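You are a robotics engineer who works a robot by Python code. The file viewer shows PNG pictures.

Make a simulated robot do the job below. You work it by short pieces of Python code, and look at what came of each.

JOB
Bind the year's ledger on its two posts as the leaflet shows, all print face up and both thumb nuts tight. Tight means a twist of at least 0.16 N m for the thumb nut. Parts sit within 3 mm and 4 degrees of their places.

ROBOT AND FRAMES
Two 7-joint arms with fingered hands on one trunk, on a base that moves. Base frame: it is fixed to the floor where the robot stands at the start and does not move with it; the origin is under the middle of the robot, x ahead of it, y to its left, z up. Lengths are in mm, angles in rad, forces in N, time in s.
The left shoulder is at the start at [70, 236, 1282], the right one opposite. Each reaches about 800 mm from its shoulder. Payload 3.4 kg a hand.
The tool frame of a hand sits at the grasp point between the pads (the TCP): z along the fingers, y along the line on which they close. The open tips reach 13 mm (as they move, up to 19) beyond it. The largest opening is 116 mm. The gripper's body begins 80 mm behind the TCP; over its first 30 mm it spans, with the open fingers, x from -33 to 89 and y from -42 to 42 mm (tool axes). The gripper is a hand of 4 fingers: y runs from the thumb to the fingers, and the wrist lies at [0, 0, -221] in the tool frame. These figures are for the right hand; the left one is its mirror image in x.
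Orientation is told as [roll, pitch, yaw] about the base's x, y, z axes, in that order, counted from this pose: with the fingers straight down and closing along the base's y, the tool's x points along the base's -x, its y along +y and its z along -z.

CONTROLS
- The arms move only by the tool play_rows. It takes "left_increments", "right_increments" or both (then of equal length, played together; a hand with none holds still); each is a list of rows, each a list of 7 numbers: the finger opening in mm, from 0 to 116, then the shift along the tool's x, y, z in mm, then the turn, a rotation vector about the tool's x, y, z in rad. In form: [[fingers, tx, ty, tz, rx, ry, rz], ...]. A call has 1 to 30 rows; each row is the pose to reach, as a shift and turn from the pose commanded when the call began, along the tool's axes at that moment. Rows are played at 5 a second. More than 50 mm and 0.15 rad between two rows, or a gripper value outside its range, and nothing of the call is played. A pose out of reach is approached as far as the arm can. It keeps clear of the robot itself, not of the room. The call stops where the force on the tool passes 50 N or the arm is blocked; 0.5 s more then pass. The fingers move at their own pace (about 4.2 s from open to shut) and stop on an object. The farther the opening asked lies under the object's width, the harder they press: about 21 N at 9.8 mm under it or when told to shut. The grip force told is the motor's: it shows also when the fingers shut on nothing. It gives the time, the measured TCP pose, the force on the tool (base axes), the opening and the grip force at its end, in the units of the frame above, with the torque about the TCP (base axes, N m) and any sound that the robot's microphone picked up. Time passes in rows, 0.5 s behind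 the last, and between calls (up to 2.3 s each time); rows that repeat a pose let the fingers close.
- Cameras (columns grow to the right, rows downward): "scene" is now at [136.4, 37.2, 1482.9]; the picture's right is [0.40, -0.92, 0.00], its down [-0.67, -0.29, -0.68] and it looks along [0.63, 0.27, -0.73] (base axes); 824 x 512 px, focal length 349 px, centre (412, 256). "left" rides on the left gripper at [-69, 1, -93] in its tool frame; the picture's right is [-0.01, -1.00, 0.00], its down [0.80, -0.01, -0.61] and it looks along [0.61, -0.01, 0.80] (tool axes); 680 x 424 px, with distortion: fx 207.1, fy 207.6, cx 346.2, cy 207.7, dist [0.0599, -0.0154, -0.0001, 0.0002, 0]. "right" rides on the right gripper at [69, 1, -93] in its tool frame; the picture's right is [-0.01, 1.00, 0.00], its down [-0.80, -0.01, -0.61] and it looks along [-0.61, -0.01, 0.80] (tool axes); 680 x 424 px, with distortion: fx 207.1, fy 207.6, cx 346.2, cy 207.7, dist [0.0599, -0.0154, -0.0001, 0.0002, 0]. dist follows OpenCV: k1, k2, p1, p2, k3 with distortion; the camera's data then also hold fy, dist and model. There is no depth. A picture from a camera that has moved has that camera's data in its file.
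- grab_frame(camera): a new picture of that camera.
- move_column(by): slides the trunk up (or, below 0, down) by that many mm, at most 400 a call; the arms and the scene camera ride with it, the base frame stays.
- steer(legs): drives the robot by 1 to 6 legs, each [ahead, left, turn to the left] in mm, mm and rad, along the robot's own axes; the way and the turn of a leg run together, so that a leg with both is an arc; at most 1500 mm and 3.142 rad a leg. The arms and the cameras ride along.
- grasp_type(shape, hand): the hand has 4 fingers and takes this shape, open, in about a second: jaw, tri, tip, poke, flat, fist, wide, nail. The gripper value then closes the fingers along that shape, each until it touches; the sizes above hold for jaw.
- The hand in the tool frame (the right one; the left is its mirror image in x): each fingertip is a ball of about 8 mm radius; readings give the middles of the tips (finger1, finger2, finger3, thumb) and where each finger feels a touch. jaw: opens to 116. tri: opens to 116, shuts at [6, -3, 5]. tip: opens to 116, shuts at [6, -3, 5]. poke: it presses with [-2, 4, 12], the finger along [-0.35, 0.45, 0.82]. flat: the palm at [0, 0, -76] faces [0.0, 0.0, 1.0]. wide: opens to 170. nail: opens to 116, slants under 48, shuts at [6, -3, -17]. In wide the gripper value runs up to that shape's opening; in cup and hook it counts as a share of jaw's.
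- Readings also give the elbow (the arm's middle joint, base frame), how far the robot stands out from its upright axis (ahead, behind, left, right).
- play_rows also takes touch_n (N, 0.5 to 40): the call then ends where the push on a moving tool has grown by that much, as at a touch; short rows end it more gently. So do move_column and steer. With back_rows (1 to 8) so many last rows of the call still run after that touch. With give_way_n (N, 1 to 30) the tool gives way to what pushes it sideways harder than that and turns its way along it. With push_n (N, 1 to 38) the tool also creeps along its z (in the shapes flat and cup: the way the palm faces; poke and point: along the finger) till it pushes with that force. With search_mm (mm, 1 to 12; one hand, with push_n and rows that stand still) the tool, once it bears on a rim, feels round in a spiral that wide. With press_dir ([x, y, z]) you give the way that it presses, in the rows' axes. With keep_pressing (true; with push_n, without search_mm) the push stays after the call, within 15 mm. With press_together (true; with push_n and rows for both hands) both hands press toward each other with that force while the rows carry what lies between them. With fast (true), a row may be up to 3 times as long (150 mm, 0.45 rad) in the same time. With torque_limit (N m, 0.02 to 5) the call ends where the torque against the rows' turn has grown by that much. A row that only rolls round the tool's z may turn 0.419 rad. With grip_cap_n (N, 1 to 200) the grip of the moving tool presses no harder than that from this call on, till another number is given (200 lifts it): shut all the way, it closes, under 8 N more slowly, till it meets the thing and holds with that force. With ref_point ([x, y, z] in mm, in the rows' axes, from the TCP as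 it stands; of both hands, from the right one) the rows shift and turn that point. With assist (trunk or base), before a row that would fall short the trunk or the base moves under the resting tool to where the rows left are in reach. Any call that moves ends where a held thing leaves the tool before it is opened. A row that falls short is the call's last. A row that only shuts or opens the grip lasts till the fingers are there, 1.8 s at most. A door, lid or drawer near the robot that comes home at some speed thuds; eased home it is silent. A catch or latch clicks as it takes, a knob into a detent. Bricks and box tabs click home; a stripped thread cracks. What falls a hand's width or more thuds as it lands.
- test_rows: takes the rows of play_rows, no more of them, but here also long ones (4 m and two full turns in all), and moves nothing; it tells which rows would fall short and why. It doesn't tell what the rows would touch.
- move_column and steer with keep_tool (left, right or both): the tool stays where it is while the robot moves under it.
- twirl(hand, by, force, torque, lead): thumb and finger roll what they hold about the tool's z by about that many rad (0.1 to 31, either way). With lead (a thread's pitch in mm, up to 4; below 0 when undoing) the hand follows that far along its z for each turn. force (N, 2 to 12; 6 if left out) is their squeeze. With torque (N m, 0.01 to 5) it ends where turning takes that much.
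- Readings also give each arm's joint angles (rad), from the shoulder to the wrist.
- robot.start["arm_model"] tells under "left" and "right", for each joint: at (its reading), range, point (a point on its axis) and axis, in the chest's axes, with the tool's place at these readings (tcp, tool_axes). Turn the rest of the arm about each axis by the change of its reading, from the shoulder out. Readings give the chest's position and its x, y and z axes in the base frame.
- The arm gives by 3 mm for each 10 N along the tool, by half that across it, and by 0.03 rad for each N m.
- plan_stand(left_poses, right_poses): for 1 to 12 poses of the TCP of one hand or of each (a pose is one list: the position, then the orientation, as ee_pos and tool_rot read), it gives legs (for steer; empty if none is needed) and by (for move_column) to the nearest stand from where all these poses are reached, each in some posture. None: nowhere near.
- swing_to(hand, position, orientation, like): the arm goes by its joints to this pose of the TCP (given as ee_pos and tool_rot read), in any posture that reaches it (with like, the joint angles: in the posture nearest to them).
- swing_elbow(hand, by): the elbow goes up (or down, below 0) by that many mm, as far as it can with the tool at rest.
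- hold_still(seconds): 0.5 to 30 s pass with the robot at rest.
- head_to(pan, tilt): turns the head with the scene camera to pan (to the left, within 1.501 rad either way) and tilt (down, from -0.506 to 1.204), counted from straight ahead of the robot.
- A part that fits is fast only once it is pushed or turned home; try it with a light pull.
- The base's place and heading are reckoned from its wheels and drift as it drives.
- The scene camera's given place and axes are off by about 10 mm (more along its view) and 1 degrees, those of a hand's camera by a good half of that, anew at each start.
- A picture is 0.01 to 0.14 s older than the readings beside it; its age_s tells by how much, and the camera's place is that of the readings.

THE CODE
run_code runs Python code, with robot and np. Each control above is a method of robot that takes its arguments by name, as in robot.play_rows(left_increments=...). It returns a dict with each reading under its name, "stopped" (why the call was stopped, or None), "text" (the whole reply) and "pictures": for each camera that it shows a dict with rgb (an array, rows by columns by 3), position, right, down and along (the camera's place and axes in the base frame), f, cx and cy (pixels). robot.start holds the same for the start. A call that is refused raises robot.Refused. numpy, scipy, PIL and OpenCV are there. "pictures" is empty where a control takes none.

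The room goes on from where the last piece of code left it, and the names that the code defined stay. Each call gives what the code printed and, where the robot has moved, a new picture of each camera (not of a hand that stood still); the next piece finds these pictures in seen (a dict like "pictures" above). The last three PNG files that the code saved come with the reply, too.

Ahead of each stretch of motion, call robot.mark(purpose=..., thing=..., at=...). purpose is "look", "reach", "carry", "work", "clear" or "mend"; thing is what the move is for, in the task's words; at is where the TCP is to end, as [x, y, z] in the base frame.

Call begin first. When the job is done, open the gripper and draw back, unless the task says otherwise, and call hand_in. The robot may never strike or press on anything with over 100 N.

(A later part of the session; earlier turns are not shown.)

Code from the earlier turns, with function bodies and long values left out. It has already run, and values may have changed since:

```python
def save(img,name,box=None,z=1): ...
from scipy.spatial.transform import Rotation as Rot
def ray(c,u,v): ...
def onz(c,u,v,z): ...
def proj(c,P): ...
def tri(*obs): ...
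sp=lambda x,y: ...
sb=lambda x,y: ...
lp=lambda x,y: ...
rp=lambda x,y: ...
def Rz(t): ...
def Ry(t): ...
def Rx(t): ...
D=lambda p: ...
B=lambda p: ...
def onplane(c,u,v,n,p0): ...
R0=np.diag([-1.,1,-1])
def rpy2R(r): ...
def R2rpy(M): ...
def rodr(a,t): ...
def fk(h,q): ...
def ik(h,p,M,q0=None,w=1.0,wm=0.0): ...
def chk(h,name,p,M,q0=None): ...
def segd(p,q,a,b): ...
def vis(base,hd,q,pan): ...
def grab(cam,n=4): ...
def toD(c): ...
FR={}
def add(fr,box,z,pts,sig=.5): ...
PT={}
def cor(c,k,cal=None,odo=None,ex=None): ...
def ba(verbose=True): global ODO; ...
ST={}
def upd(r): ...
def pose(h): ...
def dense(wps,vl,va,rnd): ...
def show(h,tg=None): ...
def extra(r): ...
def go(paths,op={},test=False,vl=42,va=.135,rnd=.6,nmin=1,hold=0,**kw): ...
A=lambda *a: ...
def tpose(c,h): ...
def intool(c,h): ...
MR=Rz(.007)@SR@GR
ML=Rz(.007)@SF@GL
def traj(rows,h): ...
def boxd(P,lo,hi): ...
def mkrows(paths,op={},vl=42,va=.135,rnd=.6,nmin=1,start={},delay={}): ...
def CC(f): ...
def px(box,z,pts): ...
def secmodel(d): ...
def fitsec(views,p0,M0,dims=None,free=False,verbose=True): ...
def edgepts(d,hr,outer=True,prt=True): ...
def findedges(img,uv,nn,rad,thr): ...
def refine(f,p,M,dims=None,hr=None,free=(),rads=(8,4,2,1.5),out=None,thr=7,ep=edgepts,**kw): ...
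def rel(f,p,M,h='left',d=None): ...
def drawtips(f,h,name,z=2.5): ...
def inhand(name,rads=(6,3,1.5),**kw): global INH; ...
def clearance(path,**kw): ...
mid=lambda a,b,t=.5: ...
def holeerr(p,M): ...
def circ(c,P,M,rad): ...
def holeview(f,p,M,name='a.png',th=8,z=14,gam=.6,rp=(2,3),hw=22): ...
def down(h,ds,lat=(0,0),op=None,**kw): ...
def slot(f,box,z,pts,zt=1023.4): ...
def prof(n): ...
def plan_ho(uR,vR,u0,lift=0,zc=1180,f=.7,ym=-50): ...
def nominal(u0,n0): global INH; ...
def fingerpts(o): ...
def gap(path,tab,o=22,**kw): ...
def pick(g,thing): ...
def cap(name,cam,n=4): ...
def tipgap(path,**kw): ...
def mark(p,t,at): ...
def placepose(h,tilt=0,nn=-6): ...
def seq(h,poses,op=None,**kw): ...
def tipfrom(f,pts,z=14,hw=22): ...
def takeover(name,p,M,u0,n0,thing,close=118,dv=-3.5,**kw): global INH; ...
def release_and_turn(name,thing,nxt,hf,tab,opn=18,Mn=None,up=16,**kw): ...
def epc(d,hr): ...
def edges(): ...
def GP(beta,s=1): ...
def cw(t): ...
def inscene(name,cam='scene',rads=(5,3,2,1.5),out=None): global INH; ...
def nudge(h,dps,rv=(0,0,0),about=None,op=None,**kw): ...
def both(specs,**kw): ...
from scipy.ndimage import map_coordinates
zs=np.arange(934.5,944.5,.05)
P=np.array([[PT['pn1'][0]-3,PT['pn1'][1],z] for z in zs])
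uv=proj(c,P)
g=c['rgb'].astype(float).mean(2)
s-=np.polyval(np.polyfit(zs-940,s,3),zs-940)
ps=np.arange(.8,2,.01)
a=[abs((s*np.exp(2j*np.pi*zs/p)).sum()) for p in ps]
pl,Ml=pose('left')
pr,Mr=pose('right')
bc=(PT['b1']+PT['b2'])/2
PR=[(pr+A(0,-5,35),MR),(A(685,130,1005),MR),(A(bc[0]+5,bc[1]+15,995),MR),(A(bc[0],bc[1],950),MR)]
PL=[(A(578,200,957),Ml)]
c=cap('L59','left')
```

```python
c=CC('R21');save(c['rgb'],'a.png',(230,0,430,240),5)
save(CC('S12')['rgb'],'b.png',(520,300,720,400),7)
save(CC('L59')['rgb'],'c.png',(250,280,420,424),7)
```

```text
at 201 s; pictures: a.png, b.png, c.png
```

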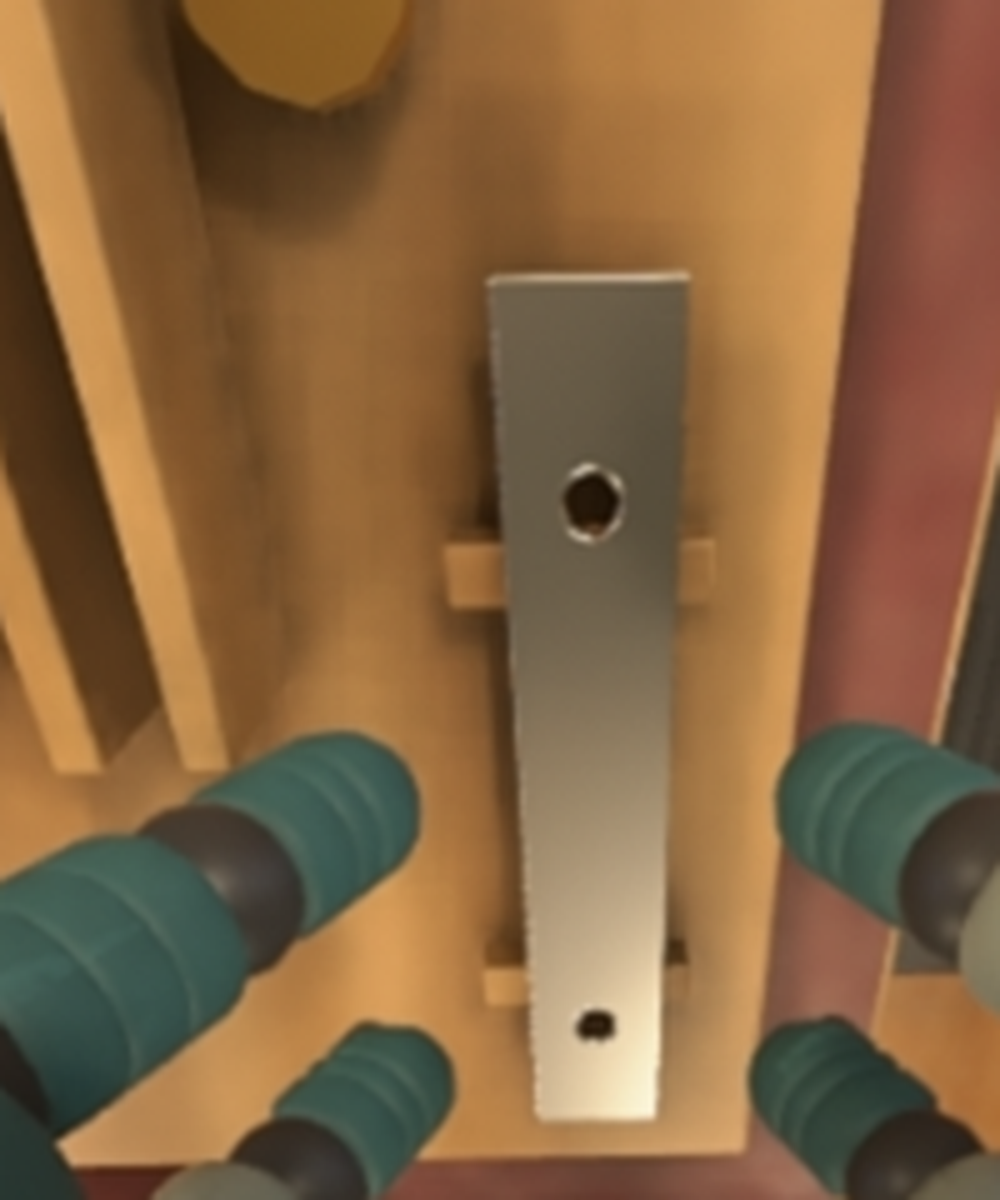

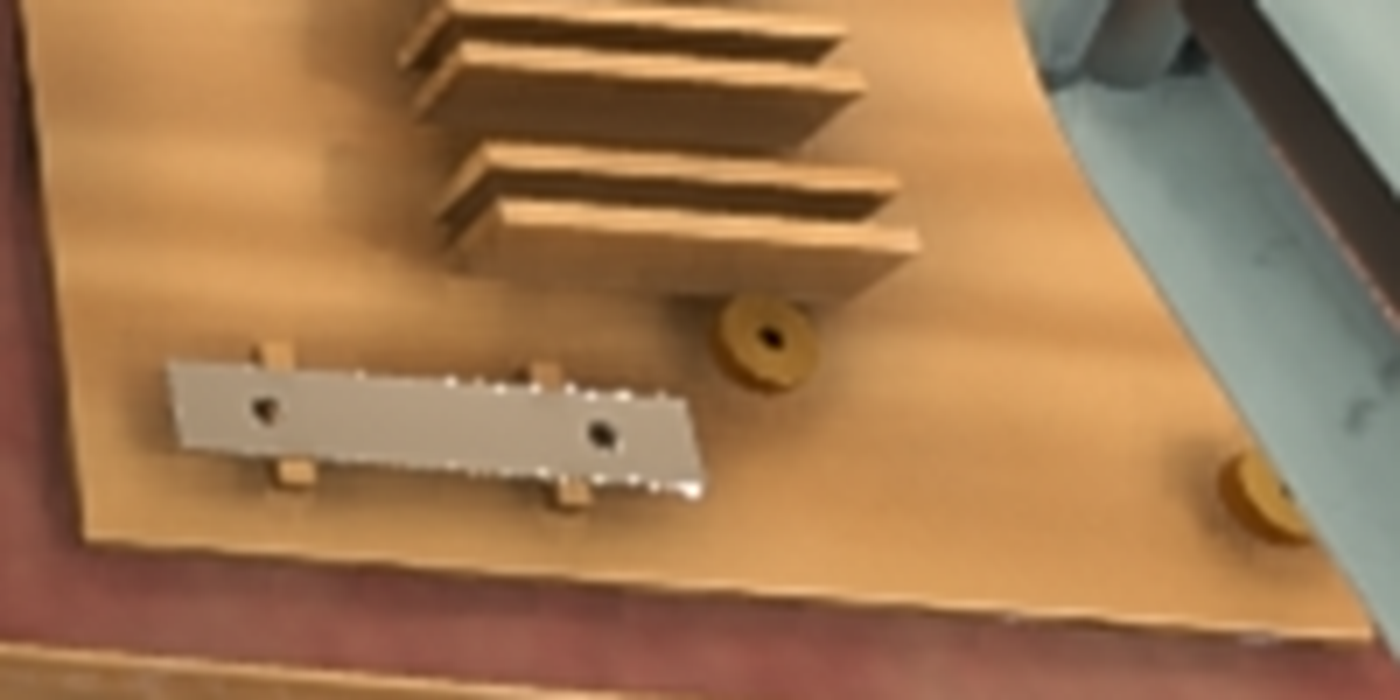

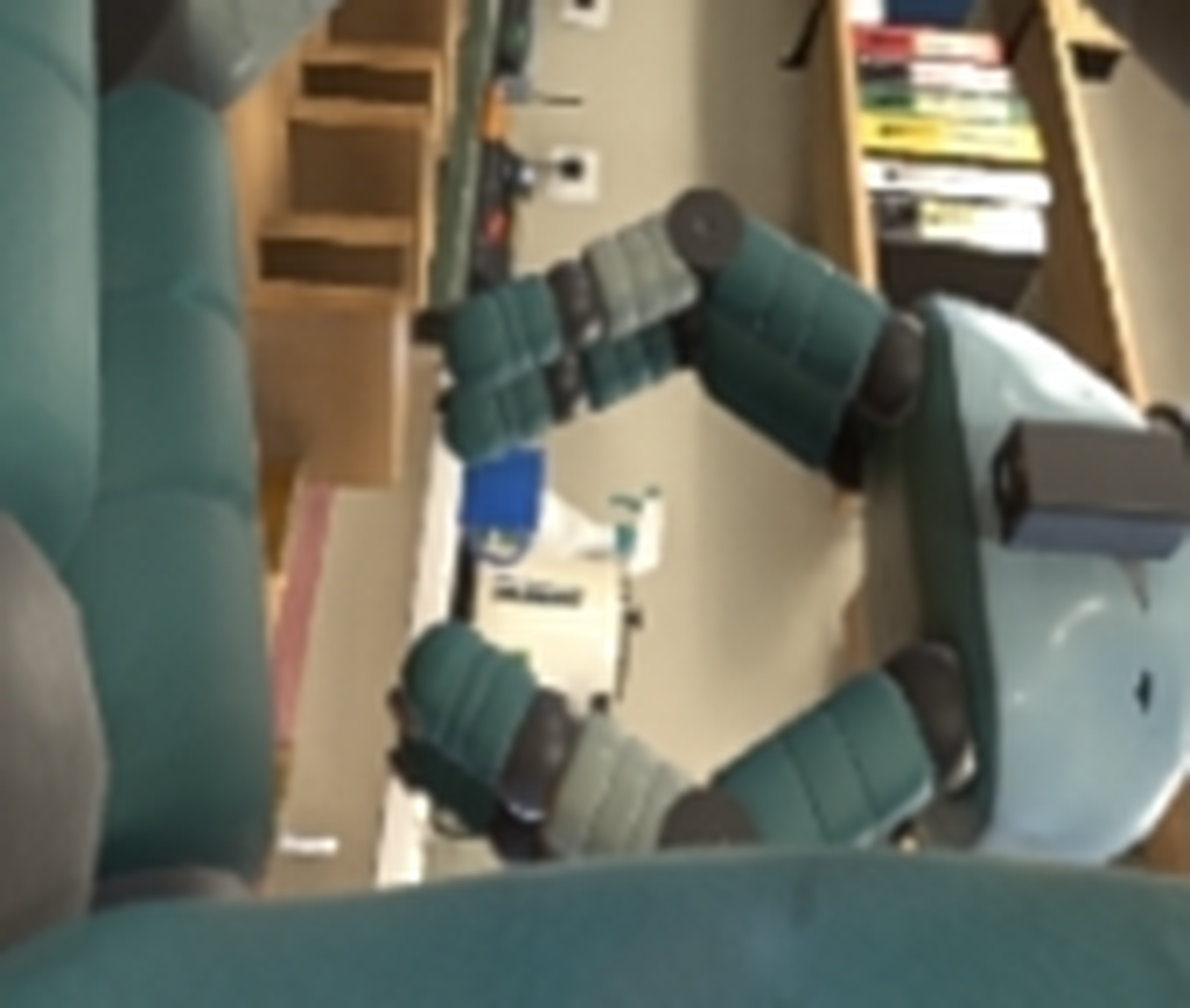

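```python
cr=CC('R21');cs=CC('S12')
a=px((230,0),5,dict(b2=(593,503),b1=(595,1025),c1=(488,277),c2=(690,272),c3=(536,1119),c4=(657,1118),w=(227,769),w2=(182,769),s2a=(444,544),s2b=(449,607),s2c=(714,540),s2d=(711,602),s1a=(485,967),s1b=(488,1003)))
b=px((520,300),7,dict(b2=(602,435),b1=(264,408),c1=(684,400),c2=(704,493),c3=(168,361),c4=(182,445),w=(503,222),w2=(499,203),s2a=(558,364),s2b=(528,362),s2c=(592,505),s2d=(560,503),s1a=(292,344),s1b=(258,342)))
for k in a:
    P,e=tri((cr,*a[k]),(cs,*b[k]));print(k,P.round(1),e,onz(cr,*a[k],900).round(1))
for z in(896,898,900,902): print(z,np.linalg.norm(onz(cr,*a['b1'],z)-onz(cr,*a['b2'],z)).round(2))
# finger outline in tool frame
tp,tM=tpose(cr,'right')
for nm,(u,v) in dict(tip=(655,358),dip=(598,392),pip=(452,500),tipT=(885,355),dipT=(940,388),pipT=(1088,495)).items():
    P=onplane(cr,u/2.2-.5,v/2.2-.5,tM[:,0],tp+19*tM[:,0]);print(nm,(tM.T@(P-tp)).round(1))
print(ST['right_fingertips'])
for nm,q in dict(wb=(215,280),wb2=(165,30)).items(): print(nm,onz(cr,230+q[0]/5-.5,q[1]/5-.5,887).round(1))
for q in [(186,15),(240,85),(310,106),(375,78),(405,5)]: print(onz(cr,230+q[0]/5-.5,q[1]/5-.5,899).round(1))
```

```text
b2 [ 595.6 -109.7  898.8] [0.4, 0.4] [ 595.3 -110.1  900. ]
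b1 [595.3 -29.3 898.9] [0.2, 0.2] [595.1 -30.2 900. ]
c1 [ 606.7 -131.7  898.5] [0.0, 0.0] [ 606.6 -131.8  900. ]
c2 [ 584.5 -131.8  896.5] [0.1, 0.1] [ 584.7 -132.   900. ]
c3 [605.9  -7.6 898.6] [0.3, 0.3] [606.1  -8.7 900. ]
c4 [584.   -8.  899.5] [0.4, 0.4] [583.8  -8.6 900. ]
w [639.4 -86.  921.6] [0.5, 0.5] [647.6 -76.6 900. ]
w2 [644.6 -86.  921.7] [0.6, 0.6] [654.  -76.6 900. ]
s2a [ 614.5 -104.7  895.5] [0.0, 0.0] [ 613.9 -105.7  900. ]
s2b [614.4 -97.2 895.9] [0.1, 0.1] [614.  -98.3 900. ]
s2c [ 579.6 -104.8  895.6] [0.0, 0.0] [ 580.1 -105.8  900. ]
s2d [579.5 -97.3 895.6] [0.0, 0.0] [580.  -98.6 900. ]
s1a [613.7 -39.8 896.2] [0.0, 0.0] [613.2 -42.4 900. ]
s1b [613.8 -31.8 895.4] [0.1, 0.1] [613.2 -35.1 900. ]
896 82.16
898 81.03
900 79.91
902 78.78
tip [ 19. -27.   4.]
dip [ 19.  -35.8 -11.8]
pip [ 19.  -48.1 -43.8]
tipT [19.  26.4  3.7]
dipT [ 19.   34.1 -12.2]
pipT [ 19.   45.1 -44.6]
[[19.2, 26.3, 4.0], [-18.6, 26.0, 3.6], [-19.6, -26.0, 5.0], [19.0, -25.9, 4.7]]
wb [ 639.7 -131.   887. ]
wb2 [ 639.9 -151.5  887. ]
[ 634.3 -151.4  899. ]
[ 630.2 -146.6  899. ]
[ 623.6 -145.1  899. ]
[ 616.8 -147.1  899. ]
[ 613.2 -152.1  899. ]
at 201 s; pictures: none, as the robot has not moved
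```

```python
PT['b1']=A(595.2,-29.6,899);PT['b2']=A(595.5,-109.7,899)
MB=Rz(0.006)@np.array([[0,-1,0],[-1,0,0],[0,0,-1.]])
g=A(595.2,-38.5,901.5)
mark('reach','metal bar',g)
r=go({'right':[(g+A(0,0,28),MB),(g,MB)]},{'right':36},vl=14,touch_n=5)
c=cap('R22','right');save(c['rgb'],'a.png',(230,0,460,280),4.5)
```

```text
right [596.3 -39.1 902.2] err [ 1.1 -0.6  0.7] [ 0.003 -0.002  0.003] F [-0.1 -0.3  2.4] T [ 0.04 -0.05  0.  ] w 37.2 g 0.0
t 204.1 stopped: None {'right_touch': [None, None, [-18.5, -27.7, 14.7], None], "right joints allow a turn about the tool's z of": [1.92, -4.189]}
at 204 s; pictures: scene, right, a.png
```

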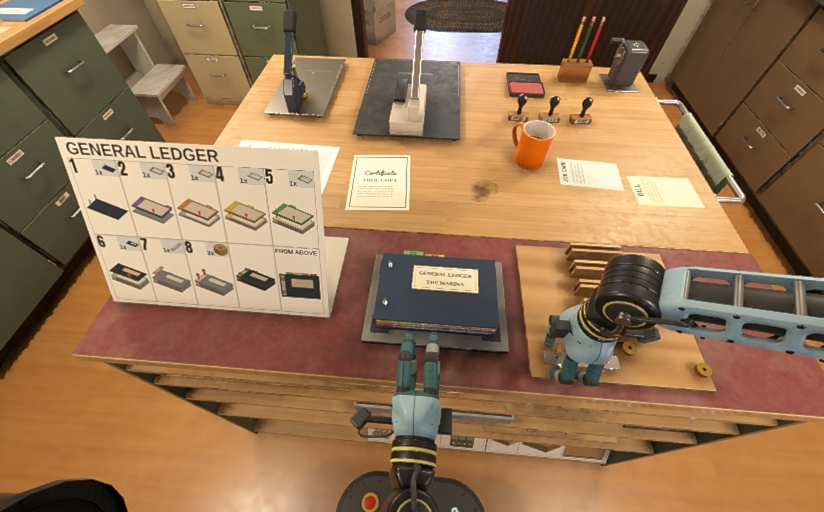

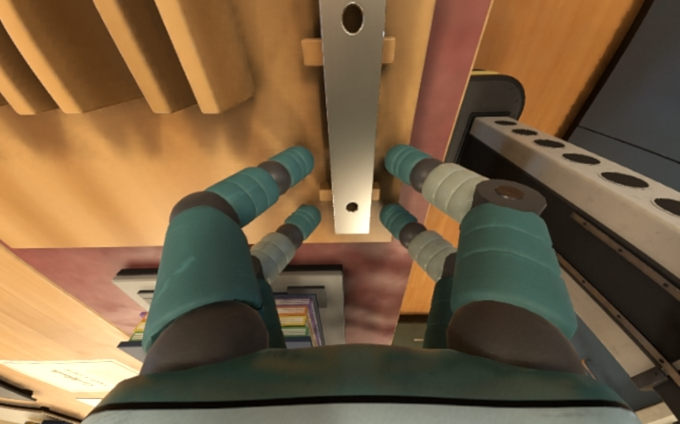

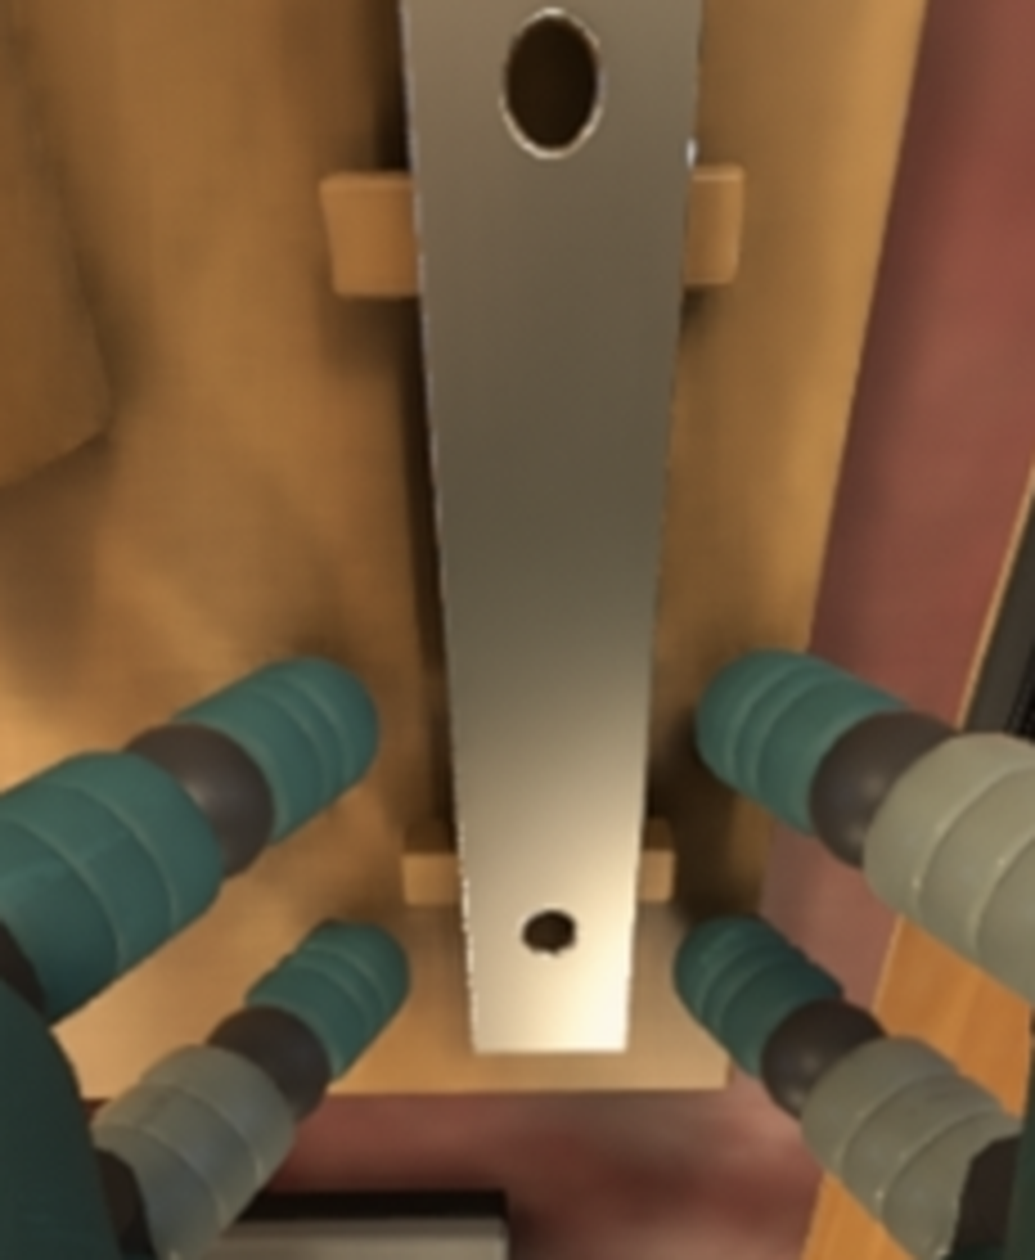

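```python
mark('reach','metal bar',g)
r=both({'right':[(10,(-1,0,.3)),(10,(-1.6,0,.3))]+[(10,(-1.6,0,.3))]*3},grip_cap_n=14)
print(ST['right_fingertips'],ST['right_touch'])
if 17<ST['right_width']<25:
    mark('carry','metal bar',g+A(0,0,30))
    r=down('right',[-3,-9,-17,-25,-30])
    print(ST['right_fingertips'],ST['right_touch'])
c=cap('R23','right');save(c['rgb'],'a.png',(230,0,460,280),4.5)
```

```text
right [592.9 -39.4 900.6]  F [-0.2 -0.6  0.2] T [-0.01  0.03  0.03] w 21.8 g 13.8
t 205.3 stopped: None {'left_mean force': [-0.13, -0.1, 0.04], 'right_mean force': [0.08, 0.25, 0.76], 'right_touch': [[18.7, 11.4, 4.4], [-19.1, 11.0, 4.5], [-18.9, -10.8, 3.9], [19.3, -10.8, 3.4]], "right joints allow a turn about the tool's z of": [1.92, -4.189]}
[[18.6, 15.4, 3.5], [-19.1, 15.9, 3.9], [-19.4, -15.5, 3.5], [19.1, -16.3, 3.5]] [[18.7, 11.4, 4.4], [-19.1, 11.0, 4.5], [-18.9, -10.8, 3.9], [19.3, -10.8, 3.4]]
right [593.1 -38.2 932.6]  F [-0.4 -0.8 -0.4] T [ 0.    0.01 -0.04] w 21.8 g 14.2
t 206.8 stopped: None {'right_touch': [[19.6, 11.0, 4.1], [-19.7, 11.4, 3.4], [-18.3, -11.0, 4.7], [19.5, -10.6, 2.5]], "right joints allow a turn about the tool's z of": [1.92, -4.014]}
[[18.6, 15.4, 3.5], [-19.1, 15.9, 3.9], [-19.4, -15.5, 3.5], [19.1, -16.3, 3.5]] [[19.6, 11.0, 4.1], [-19.7, 11.4, 3.4], [-18.3, -11.0, 4.7], [19.5, -10.6, 2.5]]
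at 207 s; pictures: scene, right, a.png
```

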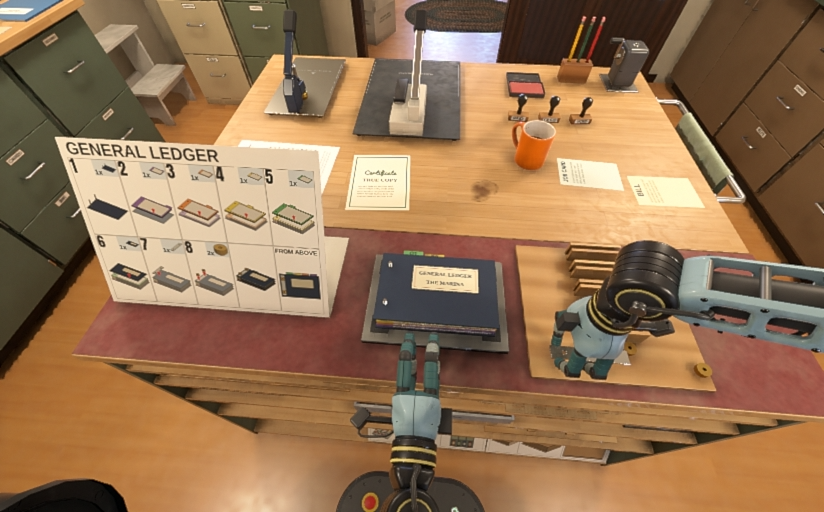

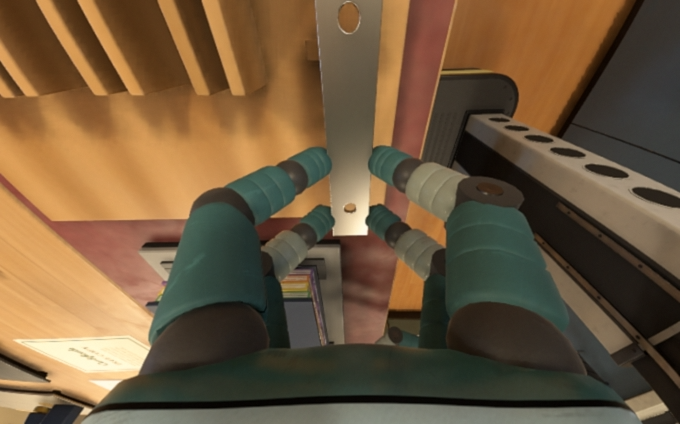

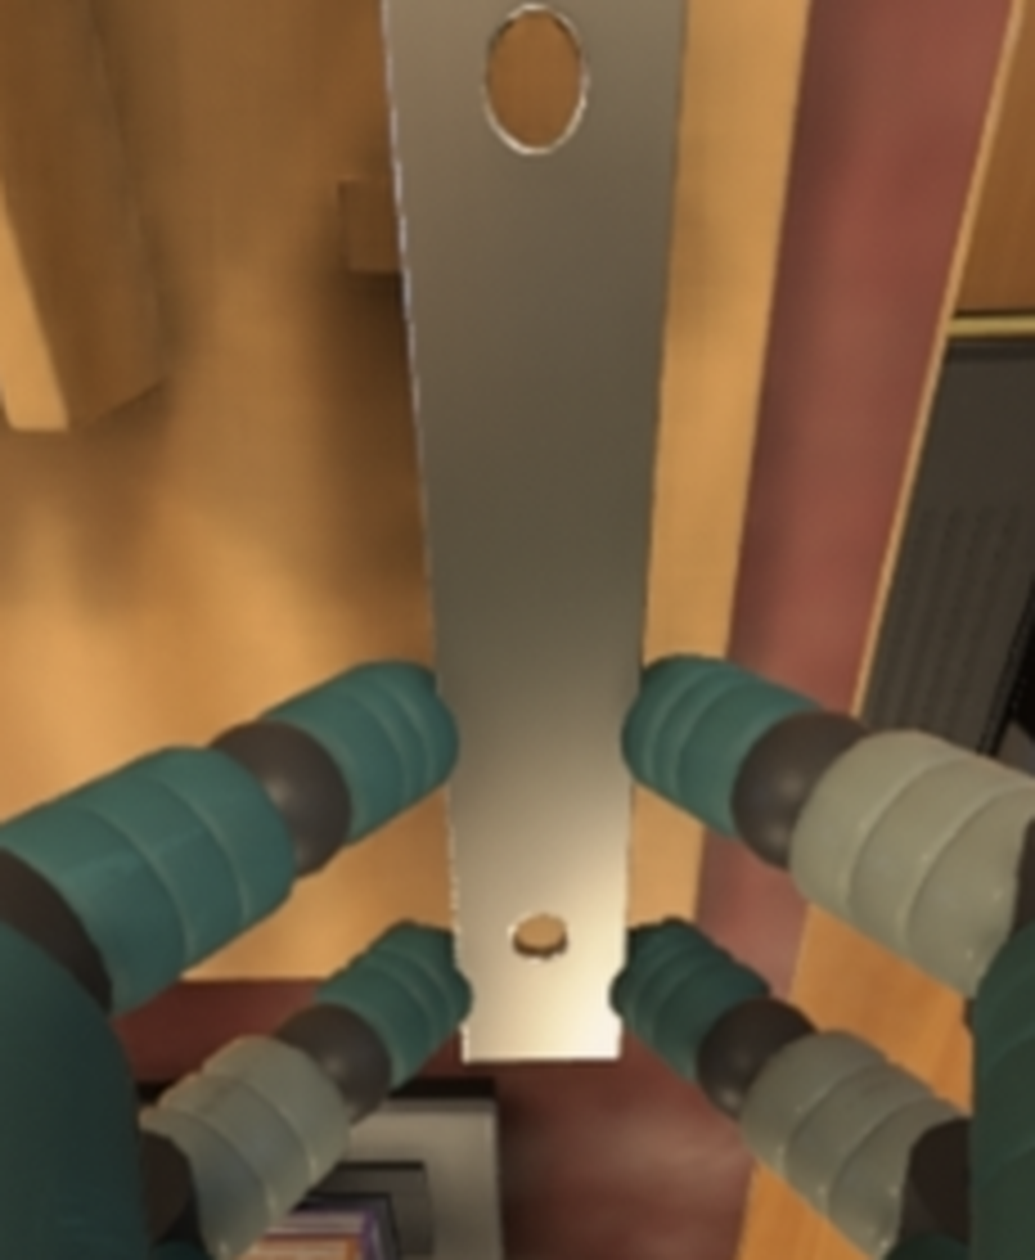

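```python
def camtool(f,h='right'):
    c=CC(f);Mc=np.stack([c['right'],c['down'],c['along']],1);tp,tM=tpose(c,h);return tM.T@(c['position']-tp),tM.T@Mc
L_=[camtool(f) for f in FR if f[0]=='R' and 'st' in FR[f][1]]
RCP=np.median([a for a,b in L_],0);RCM=Rot.from_matrix([b for a,b in L_]).mean().as_matrix()
print(len(L_),RCP,np.std([a for a,b in L_],0),RCM)
def TC(f):
    c=dict(CC(f));c['position']=RCP;c['right'],c['down'],c['along']=RCM.T;return c
c=TC('R23');a=px((230,0),4.5,dict(b2=(536,79),b1=(540,935),c3=(463,1061),c4=(620,1059)))
for z in(0,1,2,3):
    o={k:onz(c,*v,z) for k,v in a.items()};print(z,o['b1'].round(2),o['b2'].round(2),np.linalg.norm(o['b1']-o['b2']).round(2),np.linalg.norm(o['c3']-o['c4']).round(2),
      (onz(c,230+680/4.5,79/4.5,z)-onz(c,230+388/4.5,79/4.5,z)).round(2),(onz(c,230+583/4.5,79/4.5,z)-onz(c,230+489/4.5,79/4.5,z)).round(2))
h1=onz(c,*a['b1'],2);h2=onz(c,*a['b2'],2)
def barpose(zb):
    d=PT['pf1']-PT['pn1'];e=MB@(h2-h1);M=Rz(np.arctan2(d[1],d[0])-np.arctan2(e[1],e[0]))@MB
    m=(PT['pf1']+PT['pn1'])/2;m[2]=zb;return m-M@((h1+h2)/2),M
pb,Mb=barpose(958);print(pb,Mb)
pr,Mr=pose('right')
PR=[(pr+A(10,10,45),mid(Mr,Mb,.08)),(A(660,130,990),mid(Mr,Mb,.55)),(pb+A(0,-8,25),mid(Mr,Mb,.96)),(pb,Mb)]
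go({'right':PR},test=True,vl=35,va=.12)
```

```text
20 [ 64.883  -1.692 -95.03 ] [0.665 0.702 0.826] [[-0.017 -0.793 -0.609]
 [ 1.    -0.017 -0.007]
 [-0.005 -0.609  0.793]]
0 [-7.84 -0.61  0.  ] [71.47 -0.35  0.  ] 79.31 22.43 [-0.38 21.55  0.  ] [-0.12  6.94  0.  ]
1 [-8.61 -0.6   1.  ] [71.54 -0.33  1.  ] 80.15 22.66 [-0.39 21.78  0.  ] [-0.13  7.01  0.  ]
2 [-9.37 -0.59  2.  ] [71.61 -0.32  2.  ] 80.98 22.9 [-0.39 22.01  0.  ] [-0.13  7.09  0.  ]
3 [-10.14  -0.58   3.  ] [71.68 -0.31  3.  ] 81.82 23.13 [-0.4  22.23  0.  ] [-0.13  7.16  0.  ]
[664.838 270.553 960.   ] [[ 1.     0.008  0.   ]
 [ 0.008 -1.     0.   ]
 [ 0.     0.    -1.   ]]
17 rows every row is in reach
right fingertips at the last pose, as now bent (base frame): [[534.0, 499.0, 954.0], [499.0, 484.0, 954.0], [487.0, 514.0, 954.0], [522.0, 529.0, 955.0]]
at 207 s; pictures: scene
```

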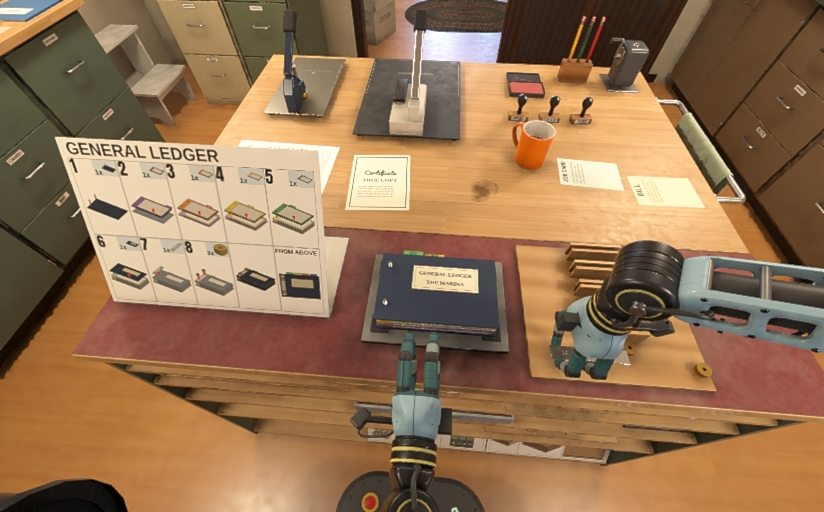

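```python
h1=onz(c,*a['b1'],1.2);h2=onz(c,*a['b2'],1.5)
pb,Mb=barpose(958)
PR=[(pr+A(10,10,45),mid(Mr,Mb,.08)),(A(660,130,992),mid(Mr,Mb,.55)),(pb+A(0,-4,30),mid(Mr,Mb,.98)),(pb,Mb)]
mark('carry','metal bar',pb-[0,0,13])
r=go({'right':PR},vl=35,va=.12)
c=cap('R24','right');save(c['rgb'],'a.png',(230,0,460,280),4.5)
c=cap('L60','left');save(c['rgb'],'b.png',(270,0,420,100),9)
c=cap('S14','scene');save(c['rgb'],'c.png',(330,210,450,340),9)
```

```text
right [667.  270.5 957.2] err [ 2.5 -0.  -2.1] [-0.006  0.002 -0.005] F [ 0.8 -0.2 -0.2] T [ 0.01 -0.04  0.01] w 21.8 g 13.9
t 211.5 stopped: None {'right_touch': [[19.0, 11.1, 4.0], [-19.0, 10.9, 3.7], [-18.0, -10.2, 3.0], [18.8, -10.6, 2.6]], "right joints allow a turn about the tool's z of": [3.142, -2.793]}
at 212 s; pictures: scene, right, a.png, b.png, c.png
```

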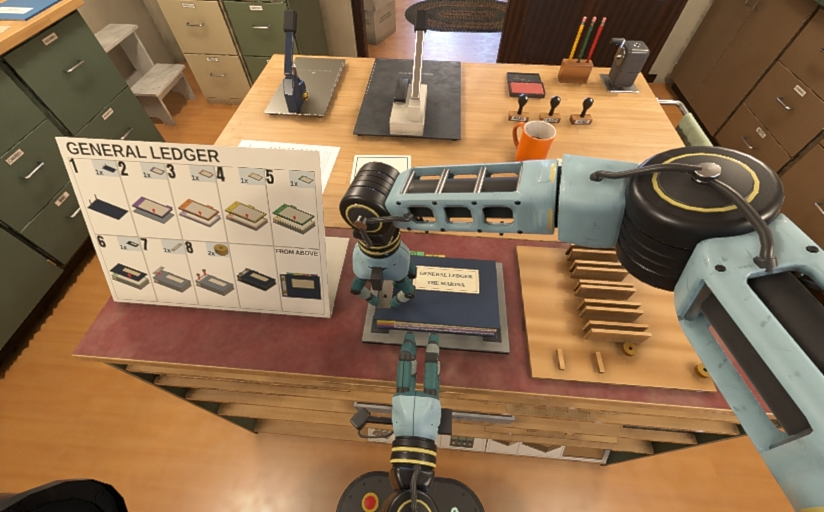

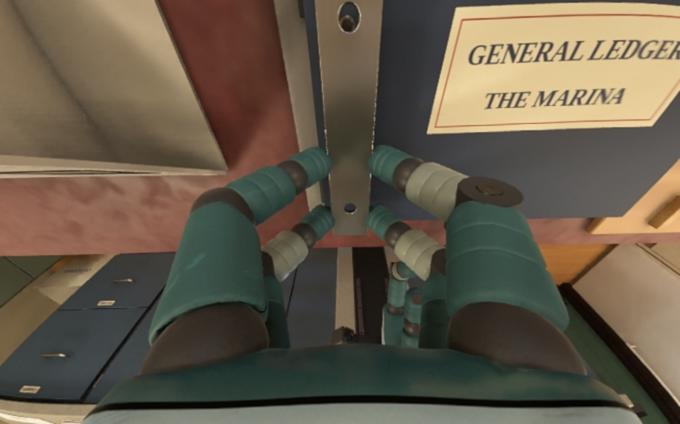

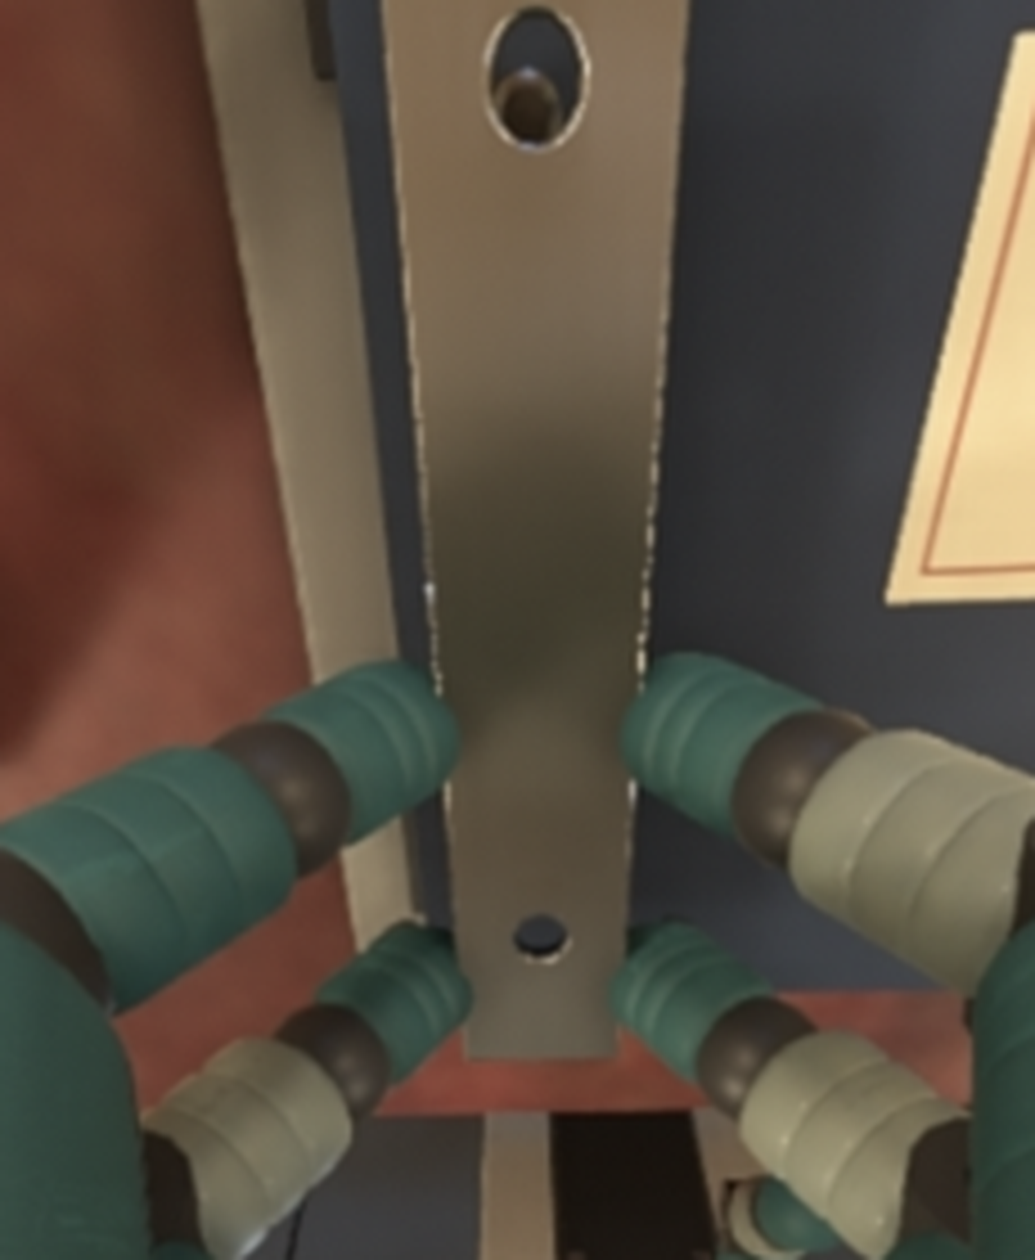

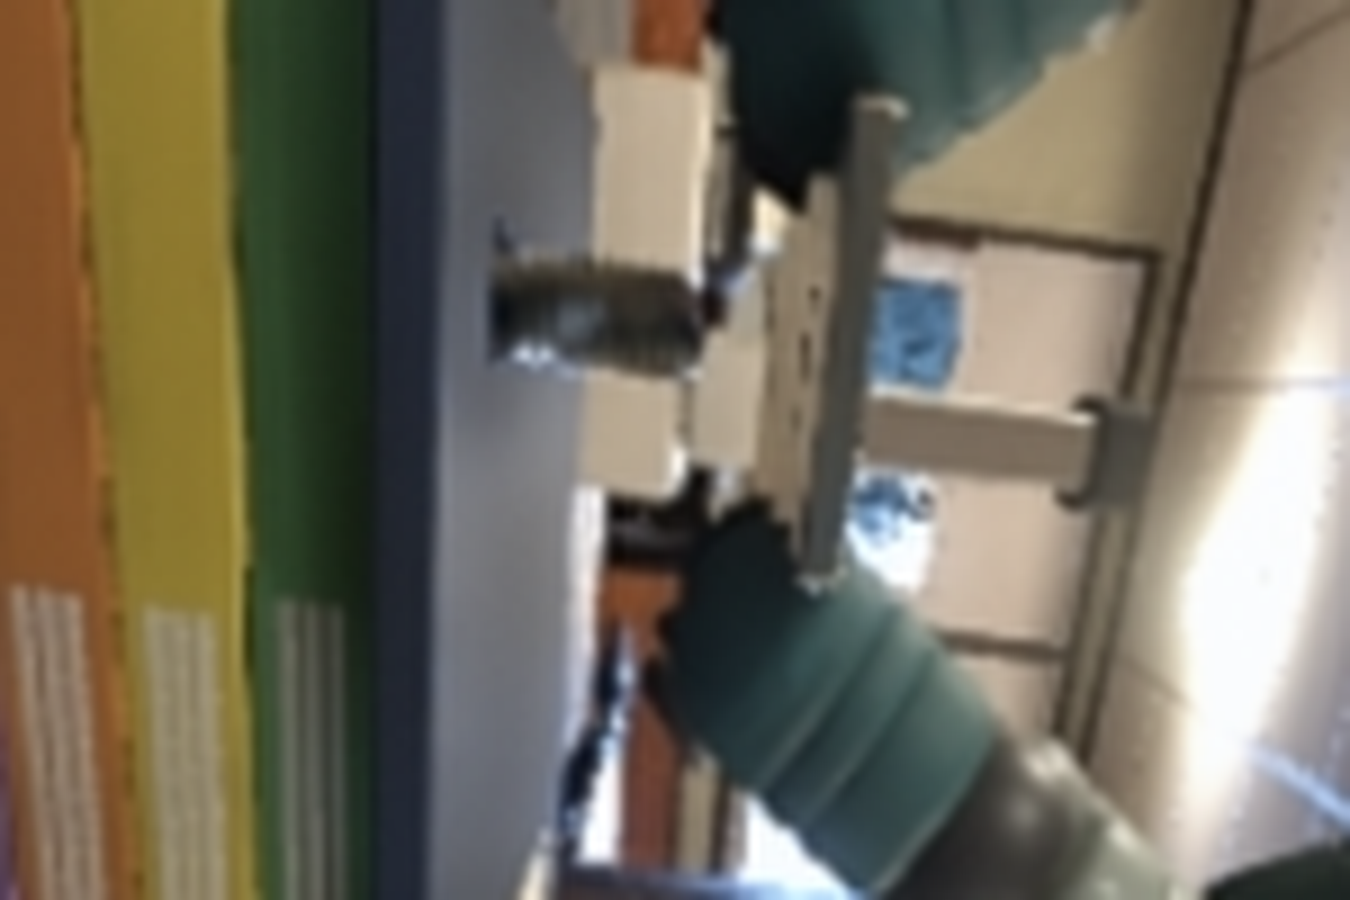

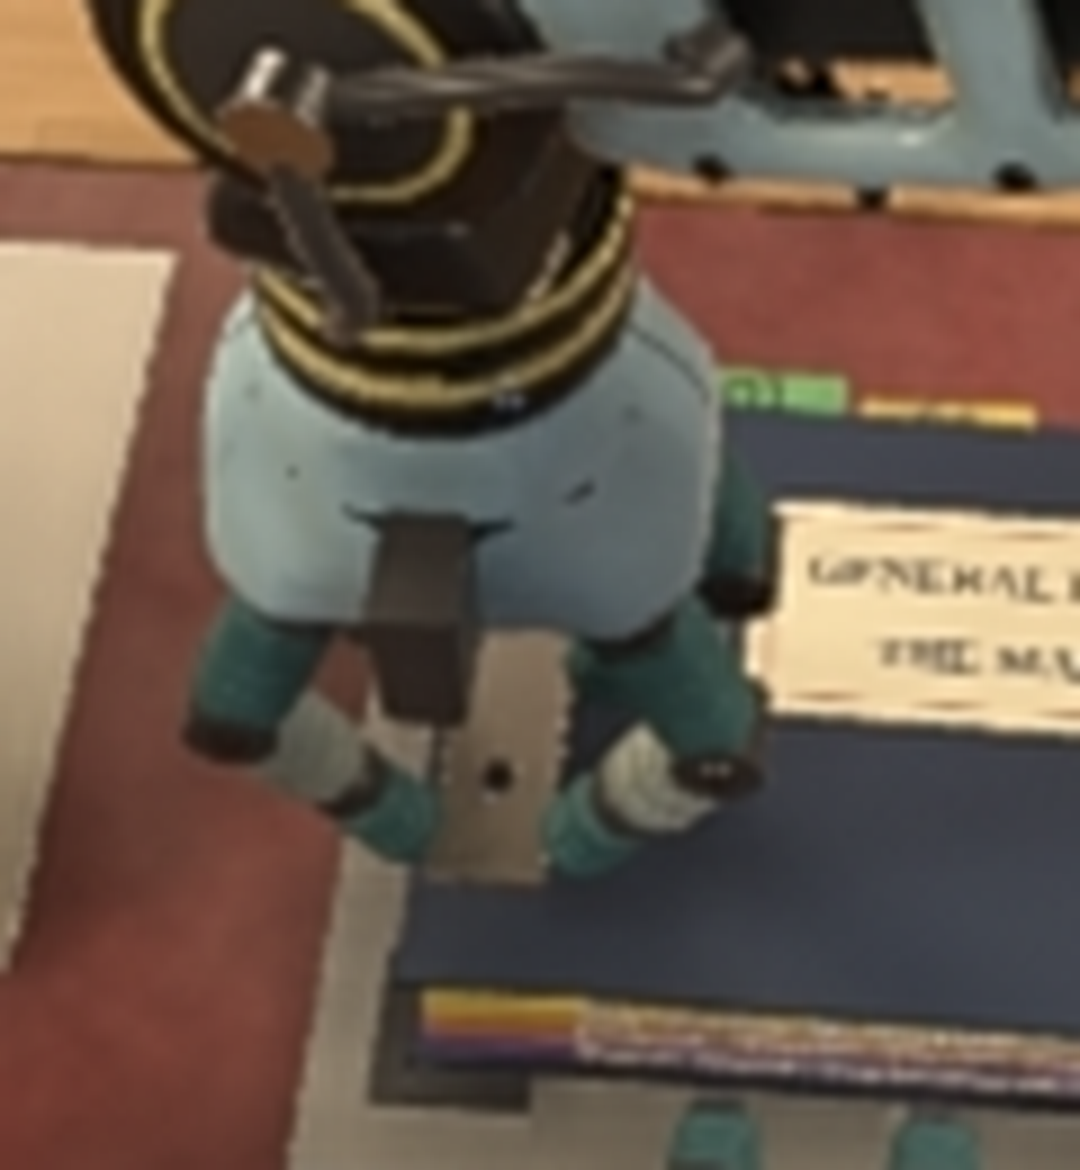

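```python
cr=CC('R24');cl=CC('L60')
a=px((230,0),4.5,dict(b2=(536,78),b1=(541,937),post=(526,112)))
b=px((270,0),9,dict(e1=(873,102),e2=(818,580),post=(698,327),pb=(497,306)))
H2=onz(cr,*a['b2'],956.5);H1=onz(cr,*a['b1'],956.5);PF=onz(cr,*a['post'],946);print(H1,H2,PF,'far err',(PF-H2)[:2])
E=[onplane(cl,*b[k],A(1,0,0),A(635.6,0,0)) for k in('e1','e2')];PN=onplane(cl,*b['post'],A(1,0,0),A(656,0,0));print(E,(E[0]+E[1])/2,PN,onplane(cl,*b['pb'],A(1,0,0),A(656,0,0)))
```

```text
[657.807 269.828 956.5  ] [738.101 270.08  956.5  ] [736.787 270.712 946.   ] far err [-1.314  0.632]
[array([635.6  , 279.064, 954.186]), array([635.6  , 257.677, 954.502])] [635.6   268.37  954.344] [656.    269.113 945.286] [656.    268.602 931.708]
at 212 s; pictures: none, as the robot has not moved
```

```python
r=down('right',[1.5,3,4.5,6,7.5,8.7,9.8,10.8,11.5],lat=(-1.35,.55),touch_n=3)
print(ST['right_touch'])
c=cap('R25','right');save(c['rgb'],'a.png',(230,0,460,280),4.5)
c=cap('L61','left');save(c['rgb'],'b.png',(270,0,420,100),9)
```

```text
right [663.8 270.  946.2]  F [ 0.1 -0.3  0.1] T [-0.    0.02  0.01] w 21.7 g 13.7
t 213.7 stopped: None {'right_touch': [[19.1, 10.9, 4.7], [-19.2, 11.1, 4.1], [-18.1, -10.5, 3.4], [18.9, -10.9, 3.0]], "right joints allow a turn about the tool's z of": [3.142, -2.793]}
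[[19.1, 10.9, 4.7], [-19.2, 11.1, 4.1], [-18.1, -10.5, 3.4], [18.9, -10.9, 3.0]]
at 214 s; pictures: scene, right, a.png, b.png
```

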